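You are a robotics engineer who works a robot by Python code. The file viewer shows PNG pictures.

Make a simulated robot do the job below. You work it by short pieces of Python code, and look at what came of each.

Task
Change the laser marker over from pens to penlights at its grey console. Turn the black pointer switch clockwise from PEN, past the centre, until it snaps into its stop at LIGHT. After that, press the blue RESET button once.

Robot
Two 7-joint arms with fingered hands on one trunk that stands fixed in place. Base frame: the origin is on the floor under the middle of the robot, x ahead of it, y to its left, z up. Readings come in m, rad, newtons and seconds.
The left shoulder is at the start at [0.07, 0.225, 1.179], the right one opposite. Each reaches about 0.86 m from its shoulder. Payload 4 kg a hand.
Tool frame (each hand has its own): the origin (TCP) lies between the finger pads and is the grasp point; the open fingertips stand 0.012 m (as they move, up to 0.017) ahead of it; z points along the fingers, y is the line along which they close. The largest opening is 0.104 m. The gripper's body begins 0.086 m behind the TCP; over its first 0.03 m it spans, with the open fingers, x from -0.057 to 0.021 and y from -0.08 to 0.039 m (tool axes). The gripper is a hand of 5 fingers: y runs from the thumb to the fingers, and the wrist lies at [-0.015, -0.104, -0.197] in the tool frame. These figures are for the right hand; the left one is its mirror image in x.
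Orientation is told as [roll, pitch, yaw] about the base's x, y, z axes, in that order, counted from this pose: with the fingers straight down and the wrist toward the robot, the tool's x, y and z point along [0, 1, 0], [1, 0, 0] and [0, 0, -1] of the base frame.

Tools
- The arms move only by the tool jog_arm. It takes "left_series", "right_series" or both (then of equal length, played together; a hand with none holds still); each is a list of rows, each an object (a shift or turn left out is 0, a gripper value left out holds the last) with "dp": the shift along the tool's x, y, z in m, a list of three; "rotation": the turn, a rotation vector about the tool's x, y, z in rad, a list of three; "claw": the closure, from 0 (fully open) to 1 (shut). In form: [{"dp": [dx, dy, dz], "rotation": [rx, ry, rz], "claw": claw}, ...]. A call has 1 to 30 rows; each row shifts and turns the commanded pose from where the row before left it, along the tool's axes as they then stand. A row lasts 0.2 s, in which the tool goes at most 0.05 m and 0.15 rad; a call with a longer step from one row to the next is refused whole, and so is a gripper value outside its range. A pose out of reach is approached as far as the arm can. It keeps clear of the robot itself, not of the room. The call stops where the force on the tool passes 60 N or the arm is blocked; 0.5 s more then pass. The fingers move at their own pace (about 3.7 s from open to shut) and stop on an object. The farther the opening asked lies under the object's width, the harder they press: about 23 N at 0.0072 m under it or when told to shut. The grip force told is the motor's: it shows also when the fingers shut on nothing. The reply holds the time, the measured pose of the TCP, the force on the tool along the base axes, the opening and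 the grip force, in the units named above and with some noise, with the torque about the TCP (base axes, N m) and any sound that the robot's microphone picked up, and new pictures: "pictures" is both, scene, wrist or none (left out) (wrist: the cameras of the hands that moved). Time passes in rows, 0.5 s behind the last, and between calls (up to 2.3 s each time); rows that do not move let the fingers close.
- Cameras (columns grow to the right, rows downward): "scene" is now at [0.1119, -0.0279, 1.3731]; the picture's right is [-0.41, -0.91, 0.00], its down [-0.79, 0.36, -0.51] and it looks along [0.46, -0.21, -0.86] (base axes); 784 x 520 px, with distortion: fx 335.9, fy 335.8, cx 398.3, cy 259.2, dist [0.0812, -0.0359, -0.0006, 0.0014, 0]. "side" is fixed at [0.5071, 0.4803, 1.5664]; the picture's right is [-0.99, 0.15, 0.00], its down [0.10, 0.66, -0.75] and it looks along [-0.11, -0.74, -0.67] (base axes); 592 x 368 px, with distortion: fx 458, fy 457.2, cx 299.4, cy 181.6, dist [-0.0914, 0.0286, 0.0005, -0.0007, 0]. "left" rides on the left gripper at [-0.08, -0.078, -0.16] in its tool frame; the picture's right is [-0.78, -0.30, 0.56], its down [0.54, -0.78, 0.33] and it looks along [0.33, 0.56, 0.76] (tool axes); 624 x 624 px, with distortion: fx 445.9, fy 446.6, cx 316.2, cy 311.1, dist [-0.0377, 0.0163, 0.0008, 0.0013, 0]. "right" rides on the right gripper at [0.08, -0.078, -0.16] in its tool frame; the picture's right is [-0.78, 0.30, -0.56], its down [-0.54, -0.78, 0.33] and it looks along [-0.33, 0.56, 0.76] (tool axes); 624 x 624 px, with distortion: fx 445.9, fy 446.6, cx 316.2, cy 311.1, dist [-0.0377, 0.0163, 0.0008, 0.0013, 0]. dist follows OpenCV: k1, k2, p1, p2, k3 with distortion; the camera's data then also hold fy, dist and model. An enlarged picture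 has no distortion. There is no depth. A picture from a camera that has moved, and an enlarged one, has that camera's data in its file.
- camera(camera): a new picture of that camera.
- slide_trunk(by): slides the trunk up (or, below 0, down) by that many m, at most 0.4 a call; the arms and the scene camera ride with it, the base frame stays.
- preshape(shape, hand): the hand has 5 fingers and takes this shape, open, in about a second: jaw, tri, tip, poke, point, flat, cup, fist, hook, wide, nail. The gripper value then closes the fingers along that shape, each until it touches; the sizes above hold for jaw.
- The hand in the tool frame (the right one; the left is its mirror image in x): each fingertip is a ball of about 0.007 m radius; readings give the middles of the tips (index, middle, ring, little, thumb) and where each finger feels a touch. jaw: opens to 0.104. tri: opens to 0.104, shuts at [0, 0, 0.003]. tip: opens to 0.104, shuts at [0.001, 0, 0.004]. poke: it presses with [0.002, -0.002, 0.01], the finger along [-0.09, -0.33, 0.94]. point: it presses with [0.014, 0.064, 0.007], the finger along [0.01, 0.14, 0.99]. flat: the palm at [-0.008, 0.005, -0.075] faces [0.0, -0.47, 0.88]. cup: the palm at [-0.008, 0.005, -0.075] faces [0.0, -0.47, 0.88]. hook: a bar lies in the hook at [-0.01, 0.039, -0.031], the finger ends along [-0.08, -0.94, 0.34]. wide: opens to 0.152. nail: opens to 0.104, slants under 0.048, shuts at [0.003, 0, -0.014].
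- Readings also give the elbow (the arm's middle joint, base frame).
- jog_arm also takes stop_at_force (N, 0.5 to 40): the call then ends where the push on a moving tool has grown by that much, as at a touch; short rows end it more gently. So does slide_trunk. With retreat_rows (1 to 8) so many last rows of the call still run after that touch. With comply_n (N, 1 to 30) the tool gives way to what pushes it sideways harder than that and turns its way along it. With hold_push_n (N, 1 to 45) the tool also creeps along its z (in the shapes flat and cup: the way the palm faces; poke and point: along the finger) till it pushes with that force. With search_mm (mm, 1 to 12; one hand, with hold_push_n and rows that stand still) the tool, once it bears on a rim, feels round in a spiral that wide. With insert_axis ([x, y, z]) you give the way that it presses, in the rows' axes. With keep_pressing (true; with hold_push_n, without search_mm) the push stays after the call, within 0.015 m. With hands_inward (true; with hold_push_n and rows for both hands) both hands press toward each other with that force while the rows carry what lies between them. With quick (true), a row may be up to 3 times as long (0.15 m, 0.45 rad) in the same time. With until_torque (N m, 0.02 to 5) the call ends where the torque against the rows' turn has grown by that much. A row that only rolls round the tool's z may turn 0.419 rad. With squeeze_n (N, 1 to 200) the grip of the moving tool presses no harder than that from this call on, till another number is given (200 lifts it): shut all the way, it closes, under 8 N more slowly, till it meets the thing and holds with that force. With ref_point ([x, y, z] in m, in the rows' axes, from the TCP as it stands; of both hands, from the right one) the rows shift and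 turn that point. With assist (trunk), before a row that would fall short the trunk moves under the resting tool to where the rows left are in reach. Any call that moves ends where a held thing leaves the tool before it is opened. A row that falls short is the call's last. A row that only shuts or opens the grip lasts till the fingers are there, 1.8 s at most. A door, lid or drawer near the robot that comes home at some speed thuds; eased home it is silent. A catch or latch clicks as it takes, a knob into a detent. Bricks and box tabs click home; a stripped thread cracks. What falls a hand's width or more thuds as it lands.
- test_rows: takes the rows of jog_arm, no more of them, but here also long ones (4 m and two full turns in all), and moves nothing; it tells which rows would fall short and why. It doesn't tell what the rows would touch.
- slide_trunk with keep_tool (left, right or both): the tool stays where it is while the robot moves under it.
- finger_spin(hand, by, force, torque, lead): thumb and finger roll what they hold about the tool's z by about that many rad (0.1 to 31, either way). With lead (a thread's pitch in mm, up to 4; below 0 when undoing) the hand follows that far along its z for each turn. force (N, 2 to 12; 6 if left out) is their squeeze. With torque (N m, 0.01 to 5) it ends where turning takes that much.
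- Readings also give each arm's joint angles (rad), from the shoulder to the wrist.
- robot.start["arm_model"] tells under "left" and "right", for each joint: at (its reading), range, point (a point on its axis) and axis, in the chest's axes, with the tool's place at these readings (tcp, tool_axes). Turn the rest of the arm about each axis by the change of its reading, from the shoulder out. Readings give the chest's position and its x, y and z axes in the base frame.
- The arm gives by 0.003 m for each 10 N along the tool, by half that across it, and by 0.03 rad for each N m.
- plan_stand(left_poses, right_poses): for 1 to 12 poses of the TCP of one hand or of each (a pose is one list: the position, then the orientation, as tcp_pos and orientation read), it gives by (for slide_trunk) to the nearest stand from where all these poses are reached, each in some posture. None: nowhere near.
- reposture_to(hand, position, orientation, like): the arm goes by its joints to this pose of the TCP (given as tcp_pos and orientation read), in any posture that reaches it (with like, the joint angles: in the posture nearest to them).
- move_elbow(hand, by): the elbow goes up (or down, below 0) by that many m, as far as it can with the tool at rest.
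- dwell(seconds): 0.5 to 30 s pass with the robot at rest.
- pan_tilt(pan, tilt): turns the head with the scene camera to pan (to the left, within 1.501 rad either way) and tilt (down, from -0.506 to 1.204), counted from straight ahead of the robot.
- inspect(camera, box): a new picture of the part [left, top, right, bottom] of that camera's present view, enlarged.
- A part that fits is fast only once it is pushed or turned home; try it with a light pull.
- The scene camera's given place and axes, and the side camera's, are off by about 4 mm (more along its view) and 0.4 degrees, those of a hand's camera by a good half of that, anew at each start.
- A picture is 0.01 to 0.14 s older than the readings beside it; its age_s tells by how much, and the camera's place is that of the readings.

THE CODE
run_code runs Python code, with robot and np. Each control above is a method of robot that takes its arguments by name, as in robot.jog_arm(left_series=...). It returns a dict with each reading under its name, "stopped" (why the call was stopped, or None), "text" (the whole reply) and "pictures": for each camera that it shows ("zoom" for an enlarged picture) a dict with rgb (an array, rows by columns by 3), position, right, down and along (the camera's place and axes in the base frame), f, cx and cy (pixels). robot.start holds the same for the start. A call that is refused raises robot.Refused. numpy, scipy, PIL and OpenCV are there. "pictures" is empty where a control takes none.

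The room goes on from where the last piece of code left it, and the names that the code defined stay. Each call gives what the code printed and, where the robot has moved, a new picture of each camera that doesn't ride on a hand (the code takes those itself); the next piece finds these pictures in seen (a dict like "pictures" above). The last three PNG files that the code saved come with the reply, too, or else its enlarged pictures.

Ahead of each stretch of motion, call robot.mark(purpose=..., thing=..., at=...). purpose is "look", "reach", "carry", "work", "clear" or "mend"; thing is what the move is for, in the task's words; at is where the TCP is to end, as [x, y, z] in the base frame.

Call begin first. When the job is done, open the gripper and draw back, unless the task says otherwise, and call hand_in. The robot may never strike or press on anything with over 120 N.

Request:
begin()

```text
The code runs in /workdir/runs/start0.
time: 0.0
left_tcp_pos: [0.4705, 0.1432, 1.2522]
left_orientation: [-0.001, 0.0, 0.001]
left_contact_force: [0.1, -0.6, -0.2]
left_ft_torque: [-0.02, 0.03, -0.02]
left_finger_gap: 0.1037
left_finger_force: 0.1
left_shape: jaw
left_fingertips: [[-0.006, 0.058, 0.0031], [0.0106, 0.0593, 0.0046], [0.0279, 0.0602, 0.0002], [0.0429, 0.0573, -0.0191], [0.0004, -0.059, 0.0021]]
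left_joint angles: [1.843, 0.627, -0.97, 1.892, 1.382, -2.011, 1.131]
left_elbow: [0.3326, 0.4038, 1.2644]
right_tcp_pos: [0.4706, -0.1938, 1.1772]
right_orientation: [0.0, 0.001, 0.0]
right_contact_force: [0.1, -0.1, 0.0]
right_ft_torque: [-0.04, -0.03, 0.01]
right_finger_gap: 0.1037
right_finger_force: 0.1
right_shape: jaw
right_fingertips: [[0.0062, 0.0583, 0.003], [-0.011, 0.0592, 0.0047], [-0.0281, 0.0595, 0.0], [-0.0425, 0.0572, -0.0191], [-0.0002, -0.0593, 0.0017]]
right_joint angles: [1.51, 0.77, -0.782, 2.096, 1.243, -2.011, 1.052]
right_elbow: [0.315, -0.4447, 1.1802]
trunk travel left (down, up): [-0.674, 0.266]
chest position: [0.0003, 0.0013, 1.1798]
chest axes: [[1.0, 0.0002, -0.0002], [-0.0002, 1.0, 0.0], [0.0002, 0.0, 1.0]]
head pan, tilt: [-0.426, 1.04]
at 0 s; pictures: scene, side
```

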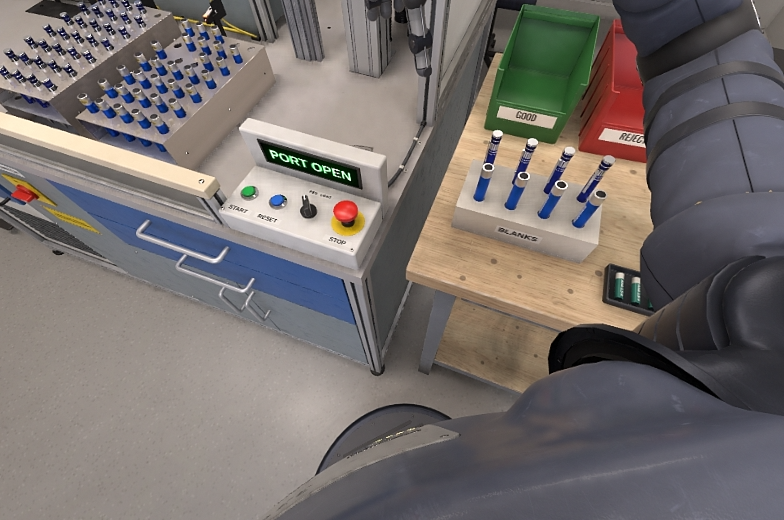

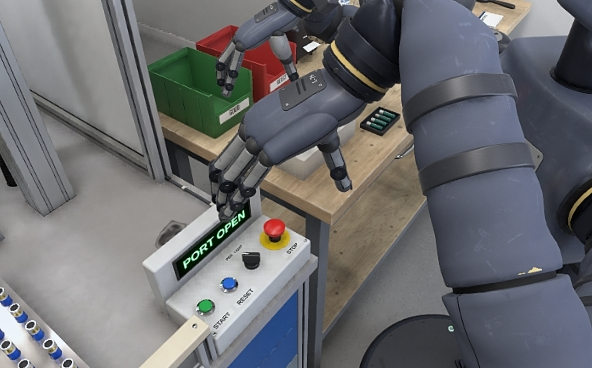

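```python
from PIL import Image
import json
print(robot.start.keys())
z1=robot.inspect(camera="scene", box=[220,150,390,270])
z2=robot.inspect(camera="side", box=[180,205,320,335])
z3=robot.inspect(camera="scene", box=[280,180,340,230])
for n,z in (('a',z1),('b',z2),('c',z3)):
    p=z['pictures']['zoom']; print({k:(v if k!='rgb' else v.shape) for k,v in p.items()})
    Image.fromarray(p['rgb']).save(n+'.png')
print(robot.start['arm_model'])
```

```text
dict_keys(['stopped', 'text', 'time', 'left_tcp_pos', 'left_orientation', 'left_contact_force', 'left_ft_torque', 'left_finger_gap', 'left_finger_force', 'left_shape', 'left_fingertips', 'left_joint angles', 'left_elbow', 'right_tcp_pos', 'right_orientation', 'right_contact_force', 'right_ft_torque', 'right_finger_gap', 'right_finger_force', 'right_shape', 'right_fingertips', 'right_joint angles', 'right_elbow', 'trunk travel left (down, up)', 'chest position', 'chest axes', 'head pan, tilt', 'pictures', 'arm_model'])
{'position': array([ 0.1119, -0.0279,  1.3731]), 'right': array([-4.127e-01, -9.109e-01,  1.000e-04]), 'down': array([-0.7859,  0.356 , -0.5056]), 'along': array([ 0.4605, -0.2087, -0.8628]), 'f': 1467.9, 'cx': 793.0, 'cy': 473.2, 'age_s': 0.113, 'rgb': (521, 784, 3)}
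{'position': array([0.5071, 0.4803, 1.5664]), 'right': array([-0.9881,  0.1541,  0.    ]), 'down': array([ 0.1026,  0.6582, -0.7458]), 'along': array([-0.1149, -0.7369, -0.6661]), 'f': 1289.8, 'cx': 437.1, 'cy': -66.1, 'age_s': 0.108, 'rgb': (373, 592, 3)}
{'position': array([ 0.1119, -0.0279,  1.3731]), 'right': array([-4.127e-01, -9.109e-01,  1.000e-04]), 'down': array([-0.7859,  0.356 , -0.5056]), 'along': array([ 0.4605, -0.2087, -0.8628]), 'f': 3510.6, 'cx': 1307.7, 'cy': 822.7, 'age_s': 0.113, 'rgb': (521, 784, 3)}
{'left': {'at': [1.84342, 0.6264, -0.96988, 1.89141, 1.38282, -2.0101, 1.13132], 'range': [[-1.15192, 2.96706], [-0.40143, 2.56563], [-2.56563, 2.56563], [0.03491, 2.51327], [-2.86234, 2.86234], [-2.00713, 2.00713], [-3.00197, 3.00197]], 'point': [[0.0698, 0.155, 0.0001], [0.0698, 0.225, 0.0001], [0.147, 0.2831, 0.0217], [0.3335, 0.4051, 0.0856], [0.3554, 0.3308, 0.1507], [0.3662, 0.1582, 0.2712], [0.3993, 0.1581, 0.2273]], 'axis': [[0.0, -1.0, 0.0], [-0.2695, 0.0, 0.963], [-0.7802, -0.5862, -0.2183], [0.5415, -0.4581, -0.705], [-0.0514, 0.8189, -0.5716], [-0.7232, -0.4252, -0.5443], [-0.6015, 0.0005, 0.7989]], 'slides': [False, False, False, False, False, False, False], 'tcp': [0.4706, 0.1431, 0.0739], 'tool_axes': [[0.0005, 1.0, -0.0002], [1.0, -0.0005, -0.0004], [-0.0004, -0.0002, -1.0]]}, 'right': {'at': [1.51006, 0.77039, -0.78121, 2.09579, 1.24233, -2.0101, 1.05261], 'range': [[-1.15192, 2.96706], [-0.40143, 2.56563], [-2.56563, 2.56563], [0.03491, 2.51327], [-2.86234, 2.86234], [-2.00713, 2.00713], [-3.00197, 3.00197]], 'point': [[0.0698, -0.155, 0.0001], [0.0698, -0.225, 0.0001], [0.1407, -0.2939, -0.0042], [0.3168, -0.4447, -0.0007], [0.3446, -0.3737, 0.0658], [0.3661, -0.2079, 0.1943], [0.3992, -0.2079, 0.1503]], 'axis': [[0.0, -1.0, 0.0], [-0.0606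, 0.0, -0.9982], [0.7163, -0.6964, -0.0435], [-0.4509, -0.5095, 0.7329], [0.1018, 0.7863, 0.6093], [0.6939, -0.495, 0.5229], [0.6019, 0.0001, -0.7986]], 'slides': [False, False, False, False, False, False, False], 'tcp': [0.4706, -0.1929, -0.003], 'tool_axes': [[-0.0003, 1.0, -0.0001], [1.0, 0.0003, 0.0001], [0.0001, -0.0001, -1.0]]}}
at 0 s; pictures: a.png, b.png, c.png
```

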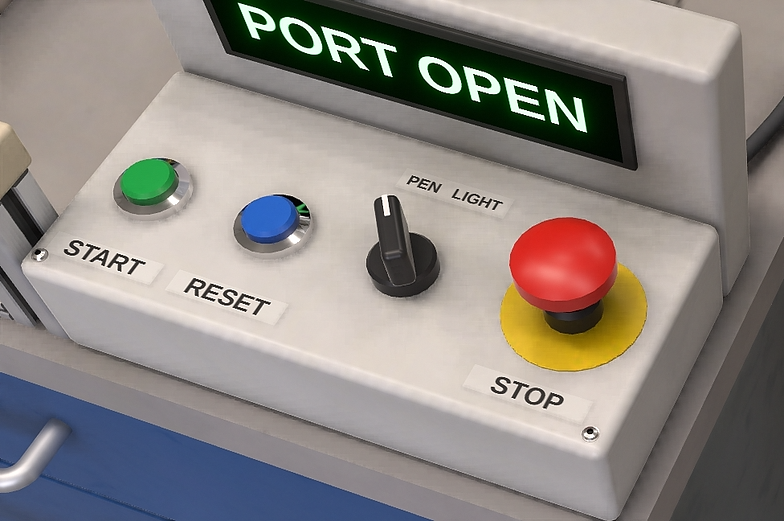

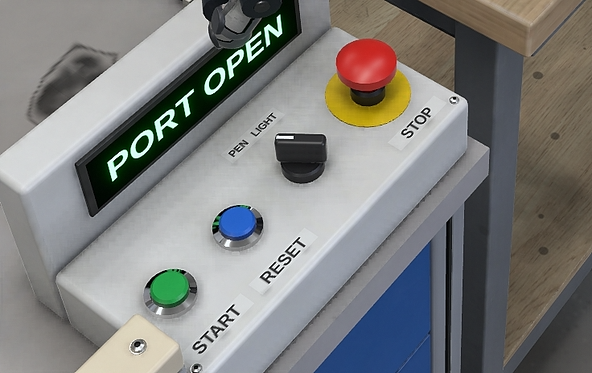

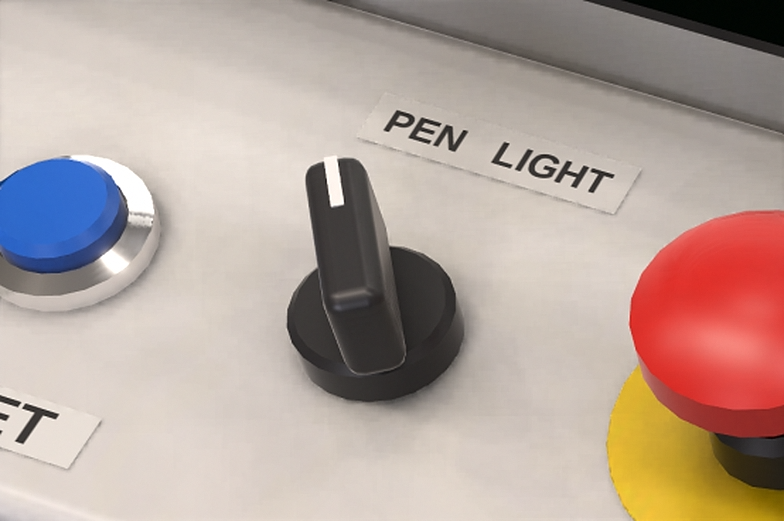

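```python
z4=robot.inspect(camera="side", box=[215,235,285,300])
z5=robot.camera(camera="left")
z6=robot.camera(camera="right")
p=z4['pictures']['zoom']; print({k:(v if k!='rgb' else v.shape) for k,v in p.items()})
Image.fromarray(p['rgb']).resize((p['rgb'].shape[1]*2,p['rgb'].shape[0]*2),Image.LANCZOS).save('a.png')
for n,z,c in (('b',z5,'left'),('c',z6,'right')):
    p=z['pictures'][c]; print({k:(v if k!='rgb' else v.shape) for k,v in p.items()})
    Image.fromarray(p['rgb']).save(n+'.png')
def ray(p,u,v):
    d=p['along']+p['right']*(u-p['cx'])/p['f']+p['down']*(v-p['cy'])/p['f']
    return np.array(p['position']),d/np.linalg.norm(d)
def tri(*rs):
    A=np.zeros((3,3));b=np.zeros(3)
    for o,d in rs:
        M=np.eye(3)-np.outer(d,d);A+=M;b+=M@o
    x=np.linalg.solve(A,b)
    return x,[np.linalg.norm(np.cross(x-o,d)) for o,d in rs]
A=z1['pictures']['zoom'];B=z2['pictures']['zoom']
for n,a,b in [('green',(148,178),(168,285)),('blue',(268,215),(237,219)),('red',(563,252),(367,58)),('screwR',(590,433),(454,100)),('screwL',(39,255),(196,369)),('whitetip',(386,197),(277,136)),('whiteend',(387,215),(295,138)),('yellow',(573,311),(368,96))]:
    x,e=tri(ray(A,*a),ray(B,*b));print(n,x.round(4),np.round(e,4))
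```

```text
{'position': array([0.5071, 0.4803, 1.5664]), 'right': array([-0.9881,  0.1541,  0.    ]), 'down': array([ 0.1026,  0.6582, -0.7458]), 'along': array([-0.1149, -0.7369, -0.6661]), 'f': 2586.1, 'cx': 576.9, 'cy': -302.4, 'age_s': 0.108, 'rgb': (373, 592, 3)}
{'position': array([0.3936, 0.0622, 1.4131]), 'right': array([-0.2949, -0.7766, -0.5567]), 'down': array([-0.777 ,  0.534 , -0.3334]), 'along': array([ 0.5562,  0.3342, -0.7609]), 'f': 445.9, 'cx': 316.2, 'cy': 311.1, 'fy': 446.6, 'dist': array([-0.0377,  0.0163,  0.0008,  0.0013,  0.    ]), 'model': 'radial', 'age_s': 0.109, 'rgb': (624, 624, 3)}
{'position': array([ 0.3934, -0.1126,  1.3358]), 'right': array([ 0.2964, -0.7765,  0.5561]), 'down': array([-0.7779, -0.5341, -0.3312]), 'along': array([ 0.5542, -0.3344, -0.7623]), 'f': 445.9, 'cx': 316.2, 'cy': 311.1, 'fy': 446.6, 'dist': array([-0.0377,  0.0163,  0.0008,  0.0013,  0.    ]), 'model': 'radial', 'age_s': 0.114, 'rgb': (624, 624, 3)}
green [0.5943 0.0424 0.9171] [0.0028 0.0028]
blue [0.5533 0.0027 0.9181] [0.0024 0.0024]
red [ 0.4634 -0.0937  0.9444] [0.0008 0.0008]
screwR [ 0.4076 -0.0792  0.909 ] [0.0011 0.0011]
screwL [0.5804 0.0926 0.9082] [0.0024 0.0024]
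whitetip [ 0.525  -0.0424  0.9367] [0.0021 0.0021]
whiteend [ 0.5146 -0.0396  0.9374] [0.0012 0.0012]
yellow [ 0.4641 -0.0929  0.9078] [0.0009 0.0009]
at 0 s; pictures: a.png, b.png, c.png
```

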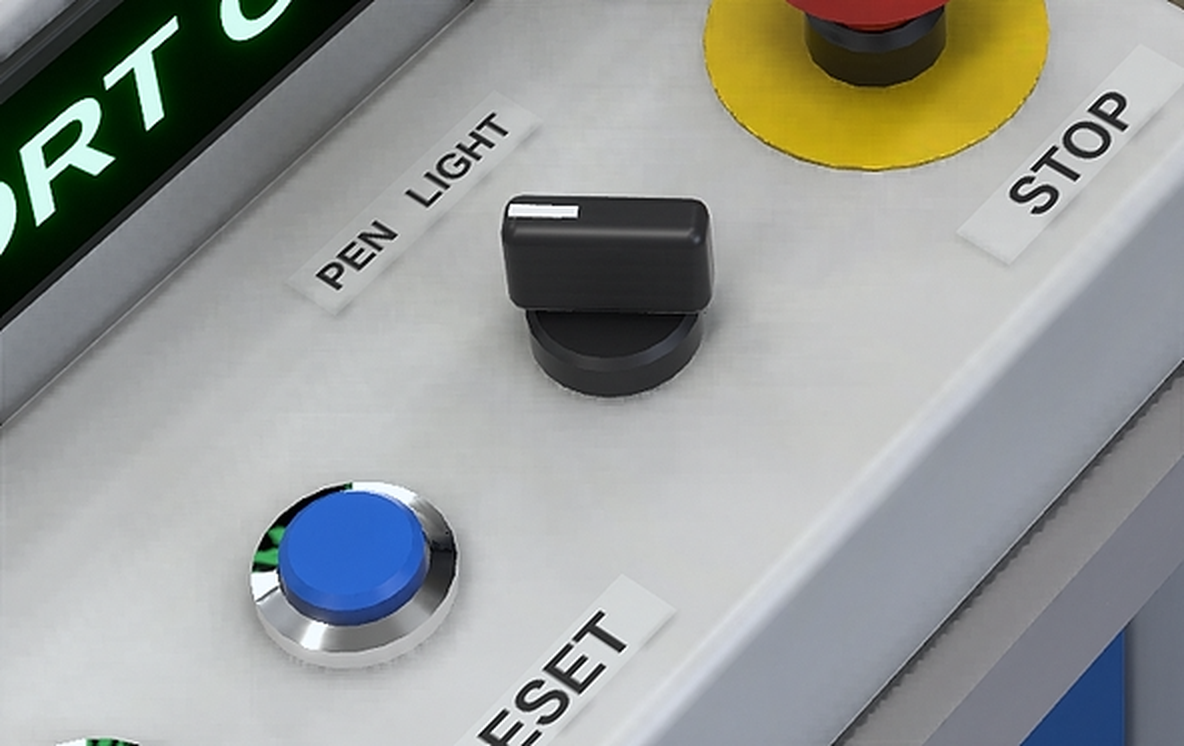

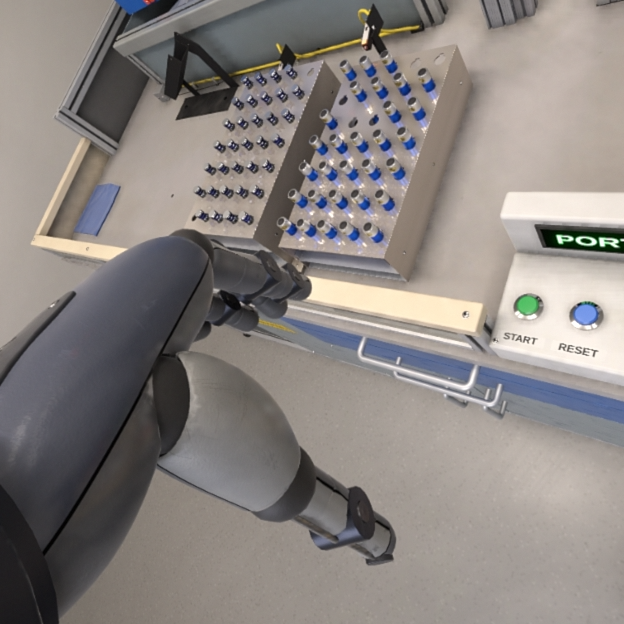

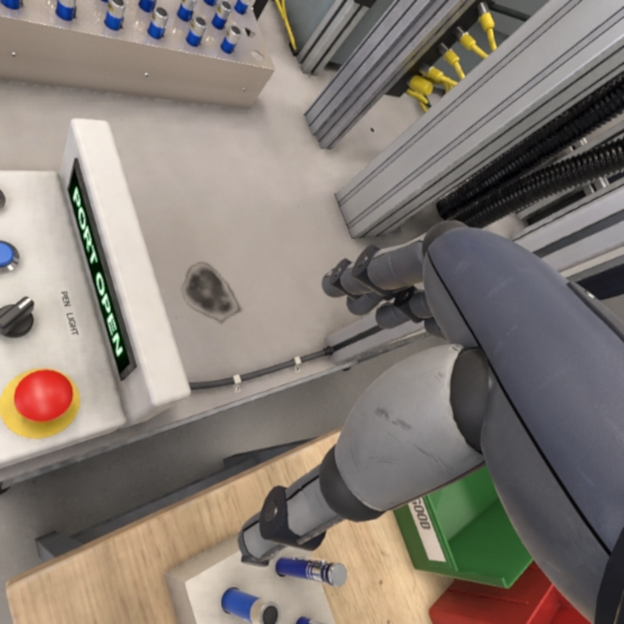

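```python
z7=robot.inspect(camera="right", box=[0,230,120,350])
z8=robot.inspect(camera="left", box=[484,230,624,370])
z9=robot.inspect(camera="right", box=[0,100,360,460])
for n,z in (('a',z7),('b',z8),('c',z9)):
    p=z['pictures']['zoom']; print({k:(v if k!='rgb' else v.shape) for k,v in p.items()})
    Image.fromarray(p['rgb']).save(n+'.png')
```

```text
{'position': array([ 0.3934, -0.1126,  1.3358]), 'right': array([ 0.2964, -0.7765,  0.5561]), 'down': array([-0.7779, -0.5341, -0.3312]), 'along': array([ 0.5542, -0.3344, -0.7623]), 'f': 2234.9, 'cx': 1615.9, 'cy': 420.6, 'age_s': 0.114, 'rgb': (624, 624, 3)}
{'position': array([0.3936, 0.0622, 1.4131]), 'right': array([-0.2949, -0.7766, -0.5567]), 'down': array([-0.777 ,  0.534 , -0.3334]), 'along': array([ 0.5562,  0.3342, -0.7609]), 'f': 1940.3, 'cx': -732.7, 'cy': 361.7, 'age_s': 0.109, 'rgb': (624, 624, 3)}
{'position': array([ 0.3934, -0.1126,  1.3358]), 'right': array([ 0.2964, -0.7765,  0.5561]), 'down': array([-0.7779, -0.5341, -0.3312]), 'along': array([ 0.5542, -0.3344, -0.7623]), 'f': 756.6, 'cx': 549.2, 'cy': 366.6, 'age_s': 0.114, 'rgb': (624, 624, 3)}
at 0 s; pictures: a.png, b.png, c.png
```

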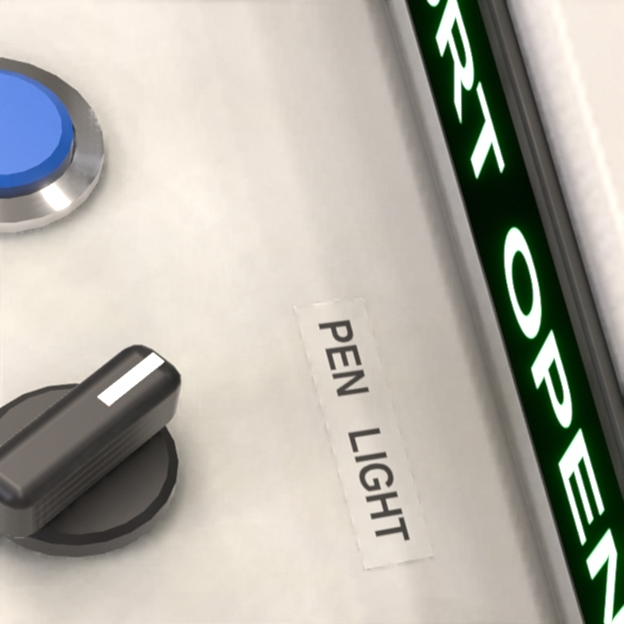

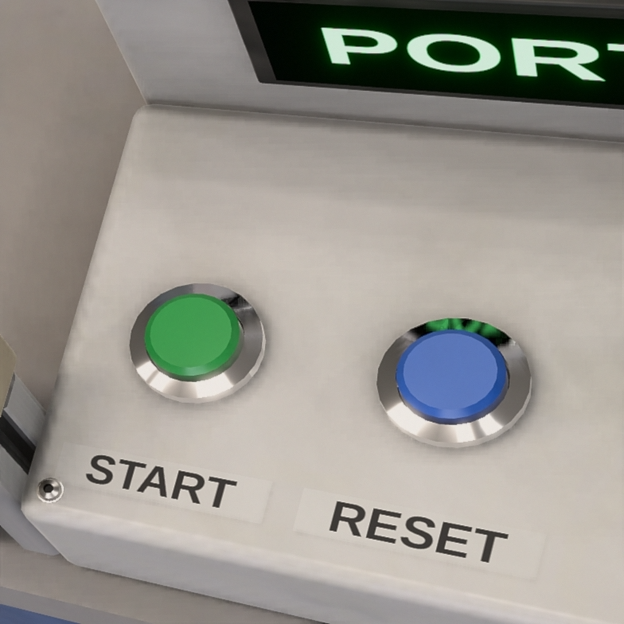

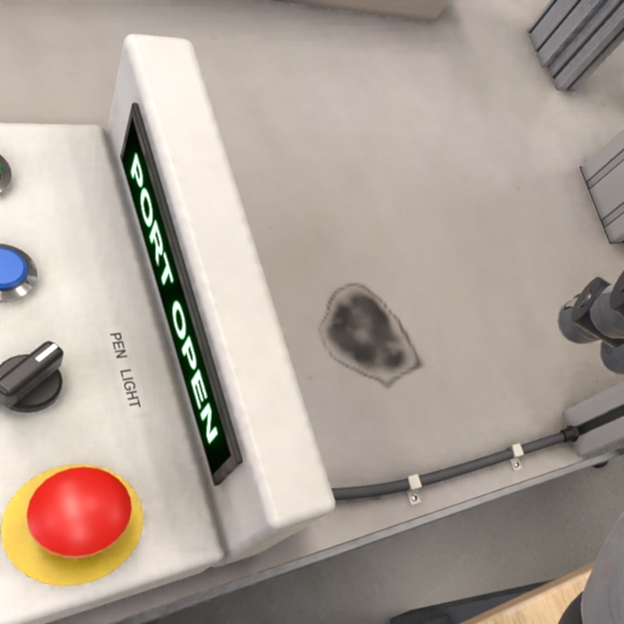

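```python
from scipy.optimize import least_squares
from scipy.spatial.transform import Rotation as Rot
Z={i:z['pictures']['zoom'] for i,z in ((1,z1),(2,z2),(3,z3),(4,z4),(7,z7),(8,z8),(9,z9))}
camof={1:0,3:0,2:1,4:1,7:2,9:2,8:3}
obs={
'wtip':[(3,331,157),(4,254,105.3),(7,158,357)],
'wend':[(3,337,205),(4,289,106),(7,103,400)],
'blue':[(1,268,215),(4,175.5,272.5),(8,451,370)],
'green':[(1,148,178),(2,168,285),(8,192,330)],
'screwL':[(1,39,255),(2,196,369),(8,49,488)],
'screwR':[(1,590,433),(2,454,100)],
'lTL':[(3,386,92),(7,365,298),(4,143.5,141.5)],
'lTR':[(3,642,168),(7,433,558),(4,248.5,46)],
'lBR':[(3,615,214),(7,364,570),(4,271,60)],
'lBL':[(3,357,137),(7,294,305),(4,167.5,158)],
'yellow':[(1,573,311),(2,368,96),(9,72,524)],
'dispBR':[(1,636,170),(9,216,485)],
'dispTR':[(1,626,75),(9,241,461)],
'dispBL':[(1,226,54),(9,122,155),(8,259,82),(2,91,217)],
}
names=list(obs)
X0=[tri(*[ray(Z[i],u,v) for i,u,v in obs[n]])[0] for n in names]
def adj(p,c):
    R=Rot.from_rotvec(c[3:]).as_matrix()
    q=dict(p);q['position']=p['position']+c[:3]
    for k in('right','down','along'):q[k]=R@p[k]
    return q
def proj(p,x):
    d=np.array(x)-p['position'];z=d@p['along']
    return np.array([p['cx']+p['f']*(d@p['right'])/z,p['cy']+p['f']*(d@p['down'])/z])
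sig=np.array([[.004]*3+[.007]*3]*2+[[.0025]*3+[.004]*3]*2)/1.5
def res(v):
    C=v[:24].reshape(4,6);X=v[24:].reshape(-1,3);r=list((C/sig).ravel())
    for n,x in zip(names,X):
        for i,u,w in obs[n]:
            p=adj(Z[i],C[camof[i]]);r+=list((proj(p,x)-[u,w])/max(1.2,p['f']*0.0006))
    return np.array(r)
s=least_squares(res,np.r_[np.zeros(24),np.ravel(X0)],x_scale=0.001)
C=s.x[:24].reshape(4,6);X=dict(zip(names,s.x[24:].reshape(-1,3)))
print(C.round(4),np.abs(s.fun[24:]).max())
for n in names:print(n,X[n].round(4))
ZA={i:adj(Z[i],C[camof[i]]) for i in Z}
def onz(p,u,v,z):
    o,d=ray(p,u,v);return o+d*(z-o[2])/d[2]
zt=(X['wtip'][2]+X['wend'][2])/2
for i,pts in((3,[(331,157),(337,205),(352,290),(330,295),(375,290)]),(4,[(254,105.3),(289,106),(350,107),(300,98),(300,115)]),(7,[(158,357),(103,400),(5,480)])):
    print(i,[onz(ZA[i],*q,zt).round(4) for q in pts])
# display top corners
for n,o in {'topR_front':[(1,712,78),(9,276,527)],'topR_back':[(1,742,25),(9,333,508)],'topL_front':[(9,128,37),(2,3,190)]}.items():
    print(n,tri(*[ray(ZA[i],u,v) for i,u,v in o]))
print('red',tri(ray(ZA[1],563,255),ray(ZA[2],367,60),ray(ZA[9],79,510)))
print('base',tri(ray(ZA[3],372,308),ray(ZA[7],75,463),ray(ZA[4],307.5,153)))
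```

```text
[[ 0.0023 -0.001  -0.0001 -0.0009 -0.0051 -0.0063]
 [ 0.0013  0.0008  0.0002 -0.0015  0.0003  0.0051]
 [ 0.0004  0.0003 -0.0008  0.0007  0.0001  0.0016]
 [-0.0018 -0.0002  0.0007 -0.0002  0.0015 -0.0014]] 1.0016174562934785
wtip [ 0.5305 -0.0449  0.9365]
wend [ 0.5202 -0.043   0.9366]
blue [ 5.589e-01 -1.000e-04  9.170e-01]
green [0.5994 0.0398 0.9167]
screwL [0.5852 0.0899 0.9082]
screwR [ 0.4119 -0.082   0.9089]
lTL [ 0.568  -0.0593  0.9081]
lTR [ 0.5323 -0.0943  0.9082]
lBR [ 0.5247 -0.0866  0.9082]
lBL [ 0.5602 -0.0512  0.9081]
yellow [ 0.4683 -0.0959  0.9079]
dispBR [ 0.5103 -0.1412  0.9265]
dispTR [ 0.5103 -0.1418  0.9776]
dispBL [ 0.6432 -0.0067  0.9277]
3 [array([ 0.5305, -0.0449,  0.9365]), array([ 0.5203, -0.0429,  0.9365]), array([ 0.5023, -0.04  ,  0.9365]), array([ 0.5028, -0.0365,  0.9365]), array([ 0.5008, -0.0433,  0.9365])]
4 [array([ 0.5308, -0.0449,  0.9365]), array([ 0.52  , -0.043 ,  0.9365]), array([ 0.5013, -0.0398,  0.9365]), array([ 0.5164, -0.0457,  0.9365]), array([ 0.5169, -0.0389,  0.9365])]
7 [array([ 0.5305, -0.0449,  0.9365]), array([ 0.5203, -0.043 ,  0.9365]), array([ 0.5024, -0.0401,  0.9365])]
topR_front (array([ 0.49000288, -0.16880606,  0.98311696]), [np.float64(5.7382522116937976e-05), np.float64(5.7382522116902576e-05)])
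topR_back (array([ 0.50916538, -0.18835001,  0.98475596]), [np.float64(0.0008455008038294233), np.float64(0.0008455008038293175)])
topL_front (array([0.67630829, 0.01297033, 0.98313084]), [np.float64(0.0054218883115947185), np.float64(0.005421888311594754)])
red (array([ 0.46817939, -0.09636341,  0.94242845]), [np.float64(0.0004310710457434032), np.float64(0.00040271599771613665), np.float64(0.00028242010514368886)])
base (array([ 0.5161519 , -0.04208358,  0.91446499]), [np.float64(0.0006183338388105875), np.float64(0.00014806631937553275), np.float64(0.0005516786095794183)])
at 0 s; pictures: none, as the robot has not moved
```

```python
R0=np.array([[0,1,0],[1,0,0],[0,0,-1.]]).T
def Rof(o): return Rot.from_euler('xyz',o).as_matrix()@R0
def ori(R): return Rot.from_matrix(R@R0.T).as_euler('xyz')
def Rt(yaw,tilt=0,lean=0):
    # tilt>0: body leans toward tool +x ; lean: about tool x
    return Rot.from_euler('z',yaw,degrees=True).as_matrix()@R0@Rot.from_euler('y',-tilt,degrees=True).as_matrix()@Rot.from_euler('x',lean,degrees=True).as_matrix()
def rows_from(p,R,poses,claws=None):
    rows=[]
    for i,(q,S) in enumerate(poses):
        r={'dp':(R.T@(q-p)).tolist(),'rotation':Rot.from_matrix(R.T@S).as_rotvec().tolist()}
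        if claws is not None and claws[i] is not None:r['claw']=float(claws[i])
        rows.append(r);p,R=q,S
    return rows
def slerp(R,S,t): return R@Rot.from_rotvec(Rot.from_matrix(R.T@S).as_rotvec()*t).as_matrix()
def cur(r): return np.array(r['right_tcp_pos']),Rof(r['right_orientation'])
K=np.array([0.516,-0.0423,0.9265])
Rg=Rt(80,10)
print('body dir',-Rg[:,2], 'x',Rg[:,0])
gp=np.array([-0.0025,0,0.004])
pg=K-Rg@gp
p0,Rc=cur(robot.start)
poses=[(pg+[0,0,0.06],Rg),(pg,Rg)]+[(K-Rt(a,10)@gp,Rt(a,10)) for a in (60,40,20,10,0)]
poses+=[(K+[0,0,0.06],Rt(10,10)),(X['blue']+[0,0,0.04],Rt(10,10)),(X['blue']+[0,0,0.005],Rt(10,10))]
print(robot.test_rows(right_series=rows_from(p0,Rc,poses))['text'])
print(robot.plan_stand(right_poses=[list(p)+list(ori(R)) for p,R in poses])['text'])
# obstacles
import cv2
def rayd(p,u,v):
    Km=np.array([[p['f'],0,p['cx']],[0,p.get('fy',p['f']),p['cy']],[0,0,1]])
    x,y=cv2.undistortPoints(np.array([[[u,v]]],float),Km,np.array(p.get('dist',np.zeros(5))))[0,0]
    d=p['along']+p['right']*x+p['down']*y
    return np.array(p['position']),d/np.linalg.norm(d)
S=robot.start['pictures']
for n,p,u,v in (('post',z6['pictures']['right'],352,238),('post',z6['pictures']['right'],336,196),('sidewall',z6['pictures']['right'],330,350),('side',S['scene'],428,122),('side',S['side'],165,178)):
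    o,d=rayd(p,u,v);print(n,(o+d*(0.86-o[2])/d[2]).round(3))
z=robot.inspect(camera="side", box=[180,0,380,230]);Image.fromarray(z['pictures']['zoom']['rgb']).save('a.png')
```

```text
body dir [-0.17101007  0.03015369  0.98480775] x [-0.96984631  0.17101007 -0.17364818]
every row is in reach
right fingertips at the last pose, as now bent (base frame): [[0.615, 0.016, 0.917], [0.619, 0.0, 0.919], [0.622, -0.016, 0.926], [0.622, -0.028, 0.947], [0.501, -0.01, 0.919]]
by: 0.0
post [ 0.899 -0.334  0.86 ]
post [ 0.954 -0.281  0.86 ]
sidewall [ 0.698 -0.362  0.86 ]
side [ 0.689 -0.364  0.86 ]
side [ 0.696 -0.363  0.86 ]
at 0 s; pictures: scene, side, a.png
```

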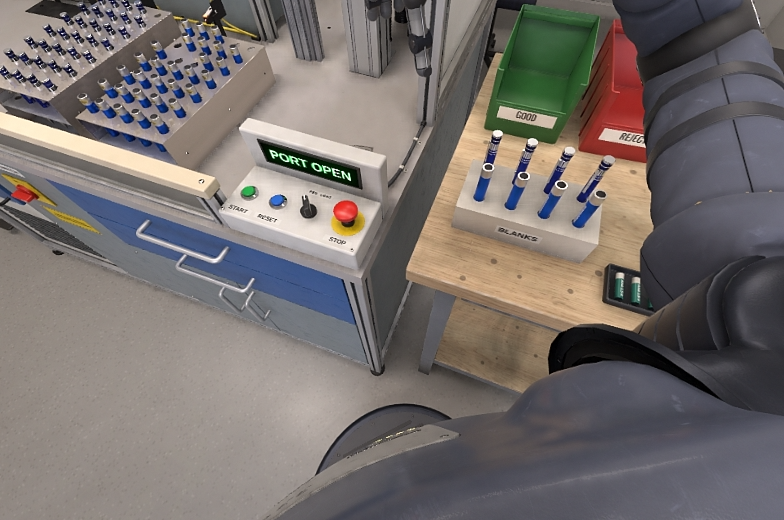

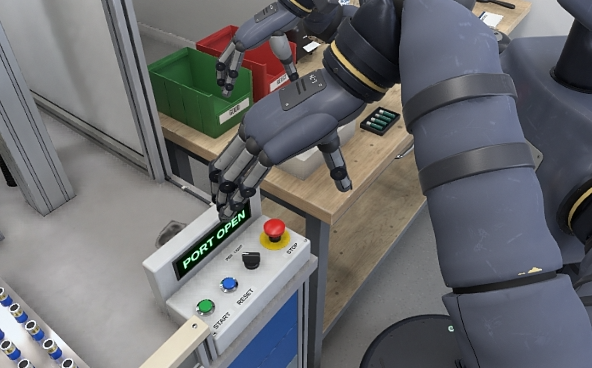

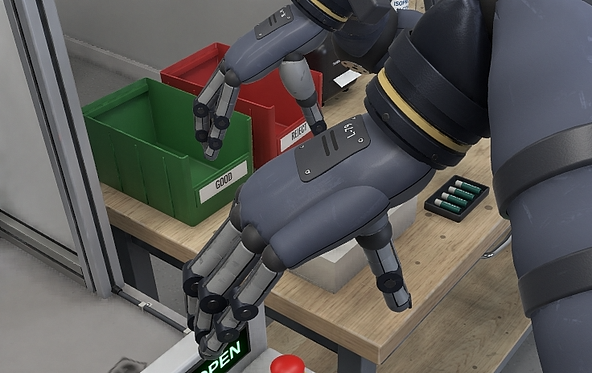

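```python
robot.mark(purpose="reach",thing="black pointer switch",at=pg.tolist())
r=robot.preshape(shape="tri",hand="right");print(r['text'])
z=robot.inspect(camera="side", box=[190,0,330,110]);Image.fromarray(z['pictures']['zoom']['rgb']).save('a.png')
```

```text
time: 0.9
left_tcp_pos: [0.4705, 0.1431, 1.2522]
left_orientation: [-0.001, 0.0, 0.001]
left_contact_force: [0.3, -0.9, -0.4]
left_ft_torque: [-0.01, -0.01, -0.01]
left_finger_gap: 0.1037
left_finger_force: 0.0
left_shape: jaw
left_fingertips: [[-0.006, 0.058, 0.0031], [0.0106, 0.0593, 0.0046], [0.0279, 0.0602, 0.0002], [0.0429, 0.0573, -0.0191], [0.0004, -0.059, 0.0021]]
left_joint angles: [1.843, 0.627, -0.97, 1.892, 1.382, -2.011, 1.131]
left_elbow: [0.3326, 0.4038, 1.2644]
right_tcp_pos: [0.4705, -0.1939, 1.1772]
right_orientation: [0.0, 0.001, 0.0]
right_contact_force: [0.6, -0.3, -0.5]
right_ft_torque: [0.0, 0.0, 0.0]
right_finger_gap: 0.1022
right_finger_force: 0.1
right_shape: tri
right_fingertips: [[0.0086, 0.0572, 0.0034], [-0.009, 0.0591, 0.0046], [-0.0248, -0.0079, -0.0504], [-0.0355, -0.0095, -0.0554], [-0.0002, -0.0593, 0.0017]]
right_joint angles: [1.51, 0.77, -0.782, 2.096, 1.243, -2.011, 1.052]
right_elbow: [0.315, -0.4447, 1.1802]
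trunk travel left (down, up): [-0.674, 0.266]
chest position: [0.0003, 0.0013, 1.1798]
chest axes: [[1.0, -0.0001, -0.0001], [0.0001, 1.0, 0.0], [0.0001, 0.0, 1.0]]
head pan, tilt: [-0.426, 1.04]
at 1 s; pictures: scene, side, a.png
```

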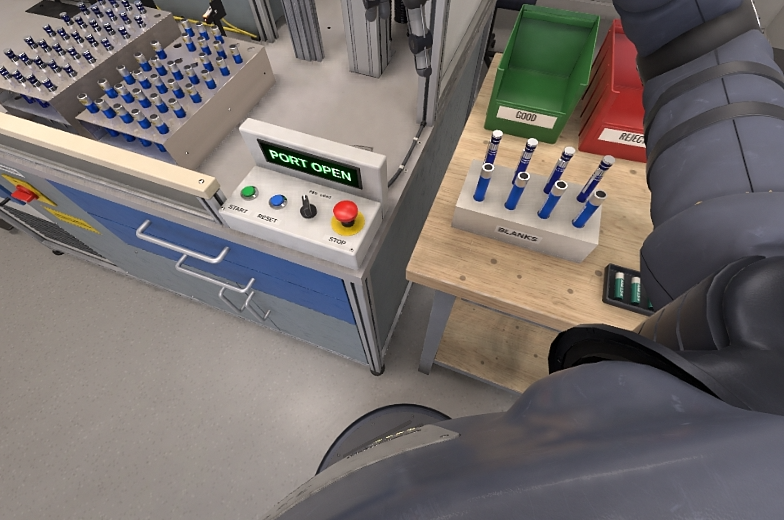

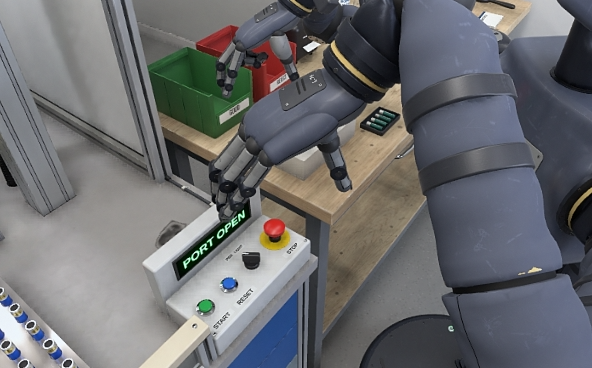

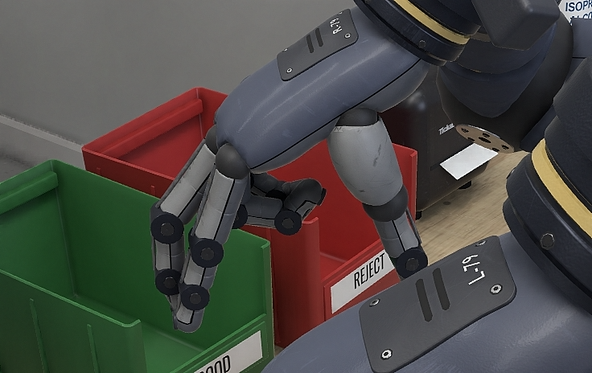

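```python
def show(r):
    print('stopped:',r['stopped'])
    for l in r['text'].split('\n'):
        if not l.startswith(('left_','chest','head','trunk')):print(l)
gp=np.array([0,0,0.0035])
pg=K-Rg@gp
p0,Rc=cur(r)
pa=pg+[0,0,0.03]
N=15;poses=[];cl=[]
ctrl=pa+np.array([0,0,0.11])
for i in range(1,N+1):
    t=i/N;s=t*t*(3-2*t)
    poses.append(((1-s)**2*p0+2*s*(1-s)*ctrl+s*s*pa,slerp(Rc,Rg,s)));cl.append(min(0.66,0.66*i/12))
rows=rows_from(p0,Rc,poses,cl)
print(max(np.linalg.norm(x['dp']) for x in rows),max(np.linalg.norm(x['rotation']) for x in rows))
t=robot.test_rows(right_series=rows)['text'];print(t)
if t.startswith('every row'):
    r=robot.jog_arm(right_series=rows,pictures="wrist");show(r)
    W=r['pictures']['right'];Image.fromarray(W['rgb']).save('a.png')
    u,v=proj(W,K);print(u,v)
    zz=robot.inspect(camera="right",box=[int(u-90),int(v-90),int(u+90),int(v+90)]);W2=zz['pictures']['zoom']
    im=W2['rgb'].copy()
    for x in (X['wtip'],X['wend'],[0.516,-0.0423,0.9365]):
        q=proj(W2,x);print(q);cv2.circle(im,tuple(int(round(a)) for a in q),3,(255,0,0),1)
    Image.fromarray(im).save('b.png')
```

```text
0.028586175479468096 0.1403313932845402
every row is in reach
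right fingertips at the last pose, as now bent (base frame): [[0.518, 0.017, 0.954], [0.535, 0.015, 0.956], [0.53, -0.052, 1.013], [0.54, -0.055, 1.02], [0.506, -0.099, 0.957]]
stopped: stopped in row 15 (right hand): the arm was blocked (forearm on something outside); the commanded pose is now the measured one
time: 5.3
right_tcp_pos: [0.5205, -0.0436, 0.9676]
right_orientation: [-0.197, 0.005, 1.376]
right_contact_force: [-0.3, -0.1, 0.0]
right_ft_torque: [-0.02, 0.03, 0.01]
right_finger_gap: 0.034
right_finger_force: 0.0
right_shape: tri
right_fingertips: [[0.008, 0.0246, 0.0037], [-0.0092, 0.024, 0.0037], [-0.0255, -0.0071, -0.0551], [-0.0365, -0.0082, -0.062], [0.0007, -0.0248, 0.0027]]
right_joint angles: [1.265, 0.648, -1.225, 1.855, 1.361, -1.121, -0.295]
right_elbow: [0.3359, -0.41, 1.1027]
right joints allow a turn about the tool's z of: [2.967, -2.793]
the right forearm leant on something, up to 69 N
hardest press of base, trunk or arm so far: 69 N
stops so far: 1
stopped in row 15 (right hand): the arm was blocked (forearm on something outside); the commanded pose is now the measured one
245.3057168530146 396.5703856639007
[432.94775765 355.03018826]
[381.07660861 319.47777687]
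[358.40098537 305.35859849]
at 5 s; hardest press of base, trunk or arm so far: 69 N; pictures: scene, side, a.png, b.png
```

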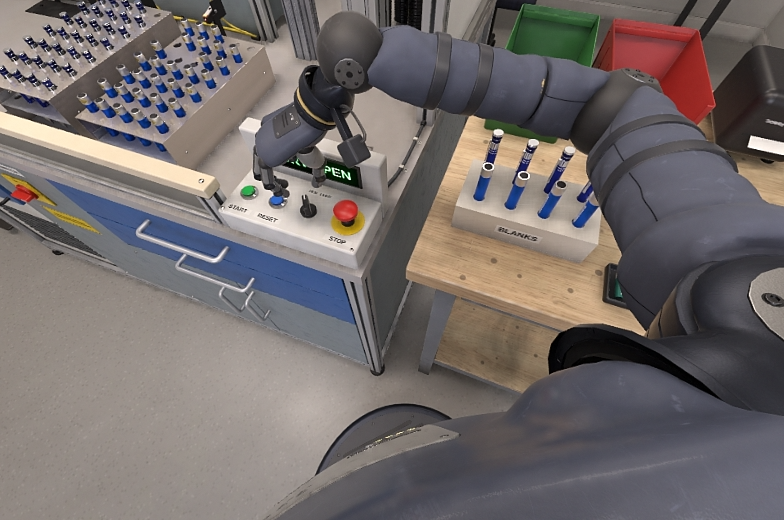

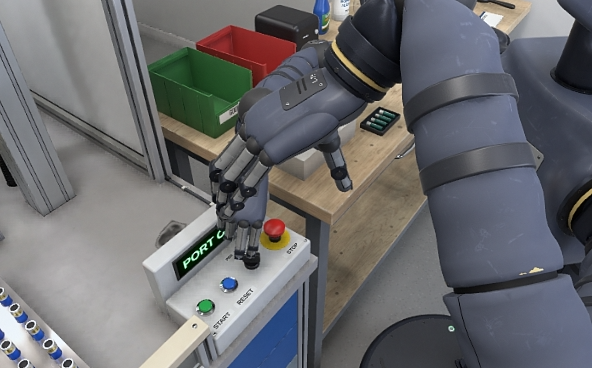

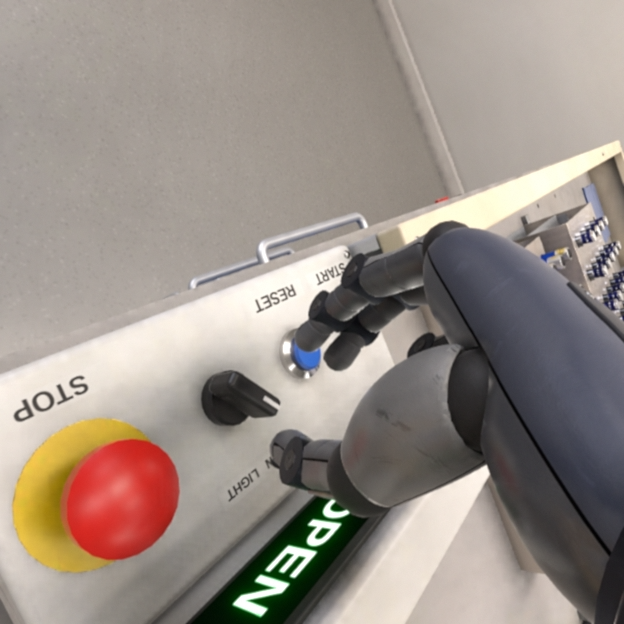

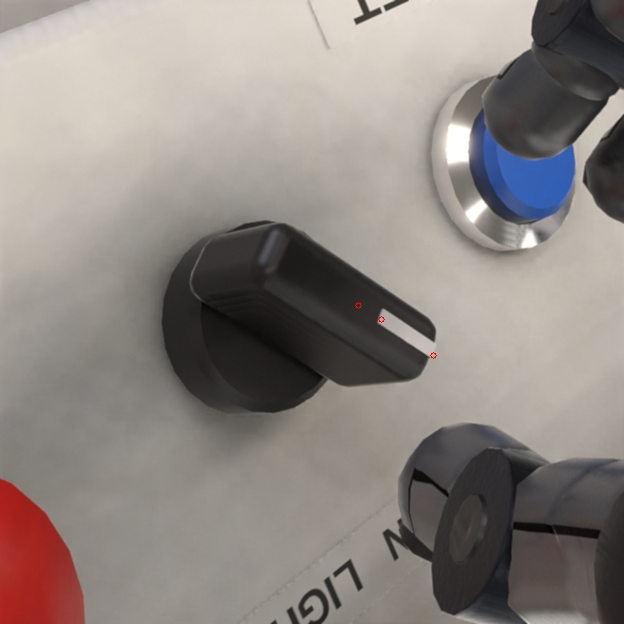

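```python
print('table corner',tri(rayd(S['scene'],408,272),rayd(S['side'],331,216)))
print('pen1 top',tri(rayd(S['scene'],497,133),rayd(z6['pictures']['right'],338,574)))
print('blank1 top',tri(rayd(S['scene'],489,167),rayd(z6['pictures']['right'],269,614)))
print('green bin front',tri(rayd(S['scene'],490,100),rayd(S['side'],217,103)))
za=robot.inspect(camera="scene",box=[380,0,720,230]);Image.fromarray(za['pictures']['zoom']['rgb']).save('a.png')
zb=robot.inspect(camera="side",box=[150,0,420,280]);Image.fromarray(zb['pictures']['zoom']['rgb']).resize((1184,746),Image.LANCZOS).save('b.png')
d=np.abs(seen['scene']['rgb'].astype(int)-S['scene']['rgb'].astype(int)).clip(0,85)*3
Image.fromarray(d.astype(np.uint8)).save('c.png')
def fk(q,chest,side='right'):
    m=robot.start['arm_model'][side]
    P=np.array(m['point']+[m['tcp']]);Ax=np.array(m['axis']);T=np.array(m['tool_axes']).T
    for j in range(7):
        Rj=Rot.from_rotvec(Ax[j]/np.linalg.norm(Ax[j])*(q[j]-m['at'][j])).as_matrix()
        P[j+1:]=(P[j+1:]-P[j])@Rj.T+P[j];Ax[j+1:]=Ax[j+1:]@Rj.T;T=Rj@T
    return P+np.array(chest),T,Ax
print(fk(r['right_joint angles'],r['chest position'])[0].round(3), r['chest position'])
print(r['text'])
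```

```text
table corner (array([ 0.34216536, -0.15028964,  0.89120402]), [np.float64(0.001869827955857157), np.float64(0.001869827955857104)])
pen1 top (array([ 0.4277716 , -0.33165077,  1.03599538]), [np.float64(0.0023431568595931756), np.float64(0.0023431568595929726)])
blank1 top (array([ 0.38986407, -0.29951486,  1.01556838]), [np.float64(0.0012767832175947873), np.float64(0.001276783217594644)])
green bin front (array([ 0.54945764, -0.4089393 ,  1.00542893]), [np.float64(0.015486438301002723), np.float64(0.01548643830100293)])
[[ 0.068 -0.153  1.178]
 [ 0.068 -0.223  1.178]
 [ 0.144 -0.283  1.154]
 [ 0.332 -0.408  1.102]
 [ 0.39  -0.327  1.119]
 [ 0.476 -0.139  1.164]
 [ 0.491 -0.109  1.121]
 [ 0.519 -0.042  0.967]] [-0.0014, 0.0016, 1.1779]
time: 5.3
left_tcp_pos: [0.4713, 0.1439, 1.2546]
left_orientation: [-0.001, 0.0, 0.001]
left_contact_force: [0.4, -0.8, 0.0]
left_ft_torque: [0.01, 0.01, 0.01]
left_finger_gap: 0.1037
left_finger_force: 0.1
left_shape: jaw
left_fingertips: [[-0.006, 0.058, 0.0031], [0.0106, 0.0593, 0.0046], [0.0279, 0.0602, 0.0002], [0.0429, 0.0573, -0.0191], [0.0004, -0.059, 0.0021]]
left_joint angles: [1.847, 0.627, -0.97, 1.888, 1.384, -2.011, 1.129]
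left_elbow: [0.3326, 0.4038, 1.2644]
right_tcp_pos: [0.5205, -0.0436, 0.9676]
right_orientation: [-0.197, 0.005, 1.376]
right_contact_force: [-0.3, -0.1, 0.0]
right_ft_torque: [-0.02, 0.03, 0.01]
right_finger_gap: 0.034
right_finger_force: 0.0
right_shape: tri
right_fingertips: [[0.008, 0.0246, 0.0037], [-0.0092, 0.024, 0.0037], [-0.0255, -0.0071, -0.0551], [-0.0365, -0.0082, -0.062], [0.0007, -0.0248, 0.0027]]
right_joint angles: [1.265, 0.648, -1.225, 1.855, 1.361, -1.121, -0.295]
right_elbow: [0.3359, -0.41, 1.1027]
right joints allow a turn about the tool's z of: [2.967, -2.793]
the right forearm leant on something, up to 69 N
trunk travel left (down, up): [-0.673, 0.267]
chest position: [-0.0014, 0.0016, 1.1779]
chest axes: [[1.0, -0.0001, 0.0004], [0.0001, 1.0, -0.0007], [-0.0004, 0.0007, 1.0]]
head pan, tilt: [-0.426, 1.04]
hardest press of base, trunk or arm so far: 69 N
stops so far: 1
stopped in row 15 (right hand): the arm was blocked (forearm on something outside); the commanded pose is now the measured one
at 5 s; hardest press of base, trunk or arm so far: 69 N; pictures: a.png, b.png, c.png
```

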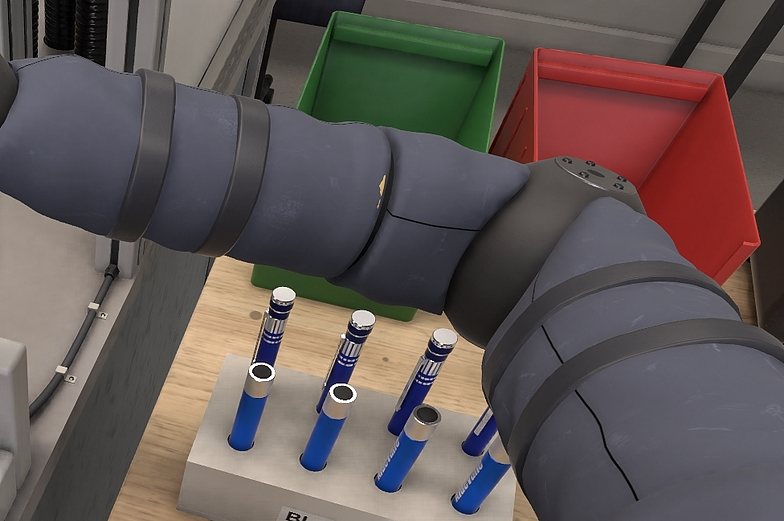

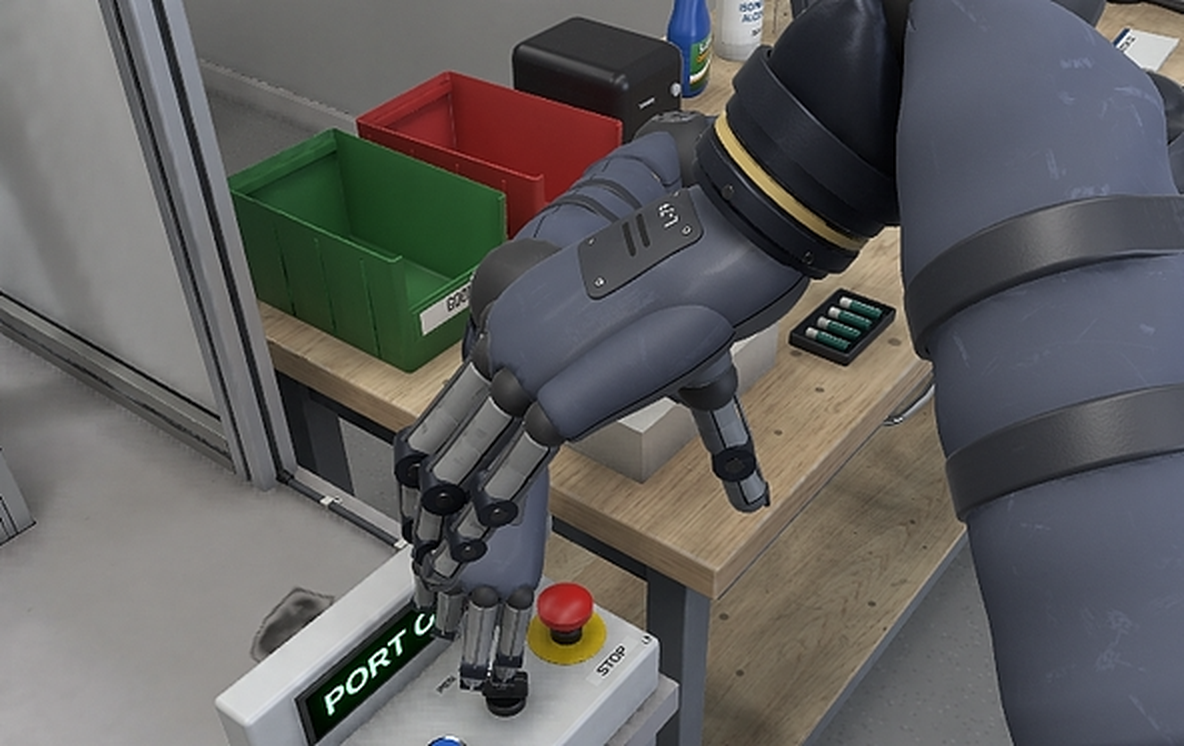

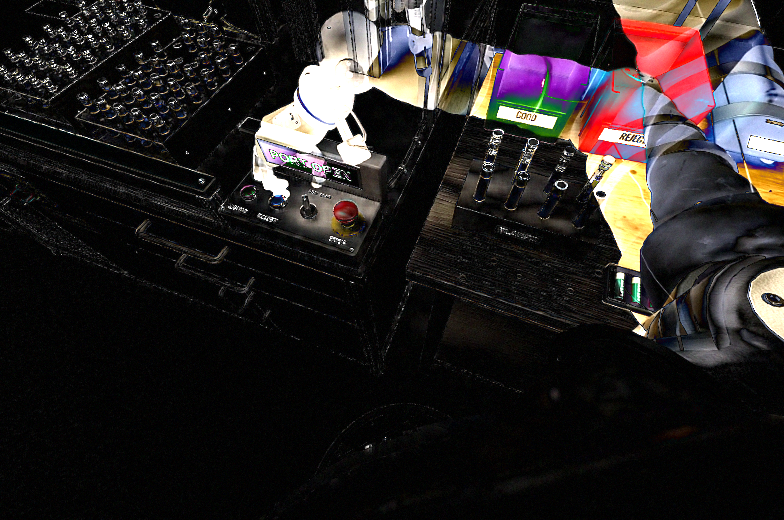

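```python
robot.mark(purpose="mend",thing="right elbow clear of the blanks holder",at=list(r['right_tcp_pos']))
r=robot.move_elbow(hand="right",by=0.14);show(r);print(r['chest position'])
print(fk(r['right_joint angles'],r['chest position'])[0].round(3))
za=robot.inspect(camera="scene",box=[430,100,660,270]);Image.fromarray(za['pictures']['zoom']['rgb']).save('a.png')
W=robot.camera(camera="right")['pictures']['right'];u,v=proj(W,K)
W3=robot.inspect(camera="right",box=[int(u-90),int(v-90),int(u+90),int(v+90)])['pictures']['zoom']
im=W3['rgb'].copy()
for x in (X['wtip'],X['wend'],[0.516,-0.0423,0.9365],X['blue']):
    q=proj(W3,x);print(q);cv2.circle(im,tuple(int(round(a)) for a in q),3,(255,0,0),1)
Image.fromarray(im).save('b.png')
print(onz(W2,434,349,0.9365),onz(W2,380,316,0.9365))
```

```text
stopped: None
time: 6.8
right_tcp_pos: [0.5208, -0.0435, 0.9678]
right_orientation: [-0.197, 0.005, 1.376]
right_contact_force: [0.8, -0.8, 0.0]
right_ft_torque: [0.0, 0.01, 0.0]
right_finger_gap: 0.034
right_finger_force: 0.0
right_shape: tri
right_fingertips: [[0.008, 0.0246, 0.0037], [-0.0092, 0.024, 0.0037], [-0.0255, -0.0071, -0.0551], [-0.0365, -0.0082, -0.062], [0.0007, -0.0248, 0.0027]]
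right_joint angles: [1.834, 0.641, -1.943, 1.855, 1.681, -0.646, -0.262]
right_elbow: [0.3361, -0.4064, 1.2405]
hardest press of base, trunk or arm so far: 69 N
stops so far: 1
[-0.0004, -0.0002, 1.1774]
[[ 0.069 -0.155  1.178]
 [ 0.069 -0.225  1.178]
 [ 0.146 -0.284  1.198]
 [ 0.337 -0.408  1.242]
 [ 0.394 -0.327  1.22 ]
 [ 0.477 -0.141  1.166]
 [ 0.492 -0.11   1.122]
 [ 0.52  -0.044  0.969]]
[433.86940708 355.6221492 ]
[381.91243966 320.08448624]
[359.20279165 305.97206055]
[535.42847714 161.72860508]
[ 0.53048286 -0.04403899  0.9365    ] [ 0.51996842 -0.04254581  0.9365    ]
at 7 s; hardest press of base, trunk or arm so far: 69 N; pictures: scene, side, a.png, b.png
```

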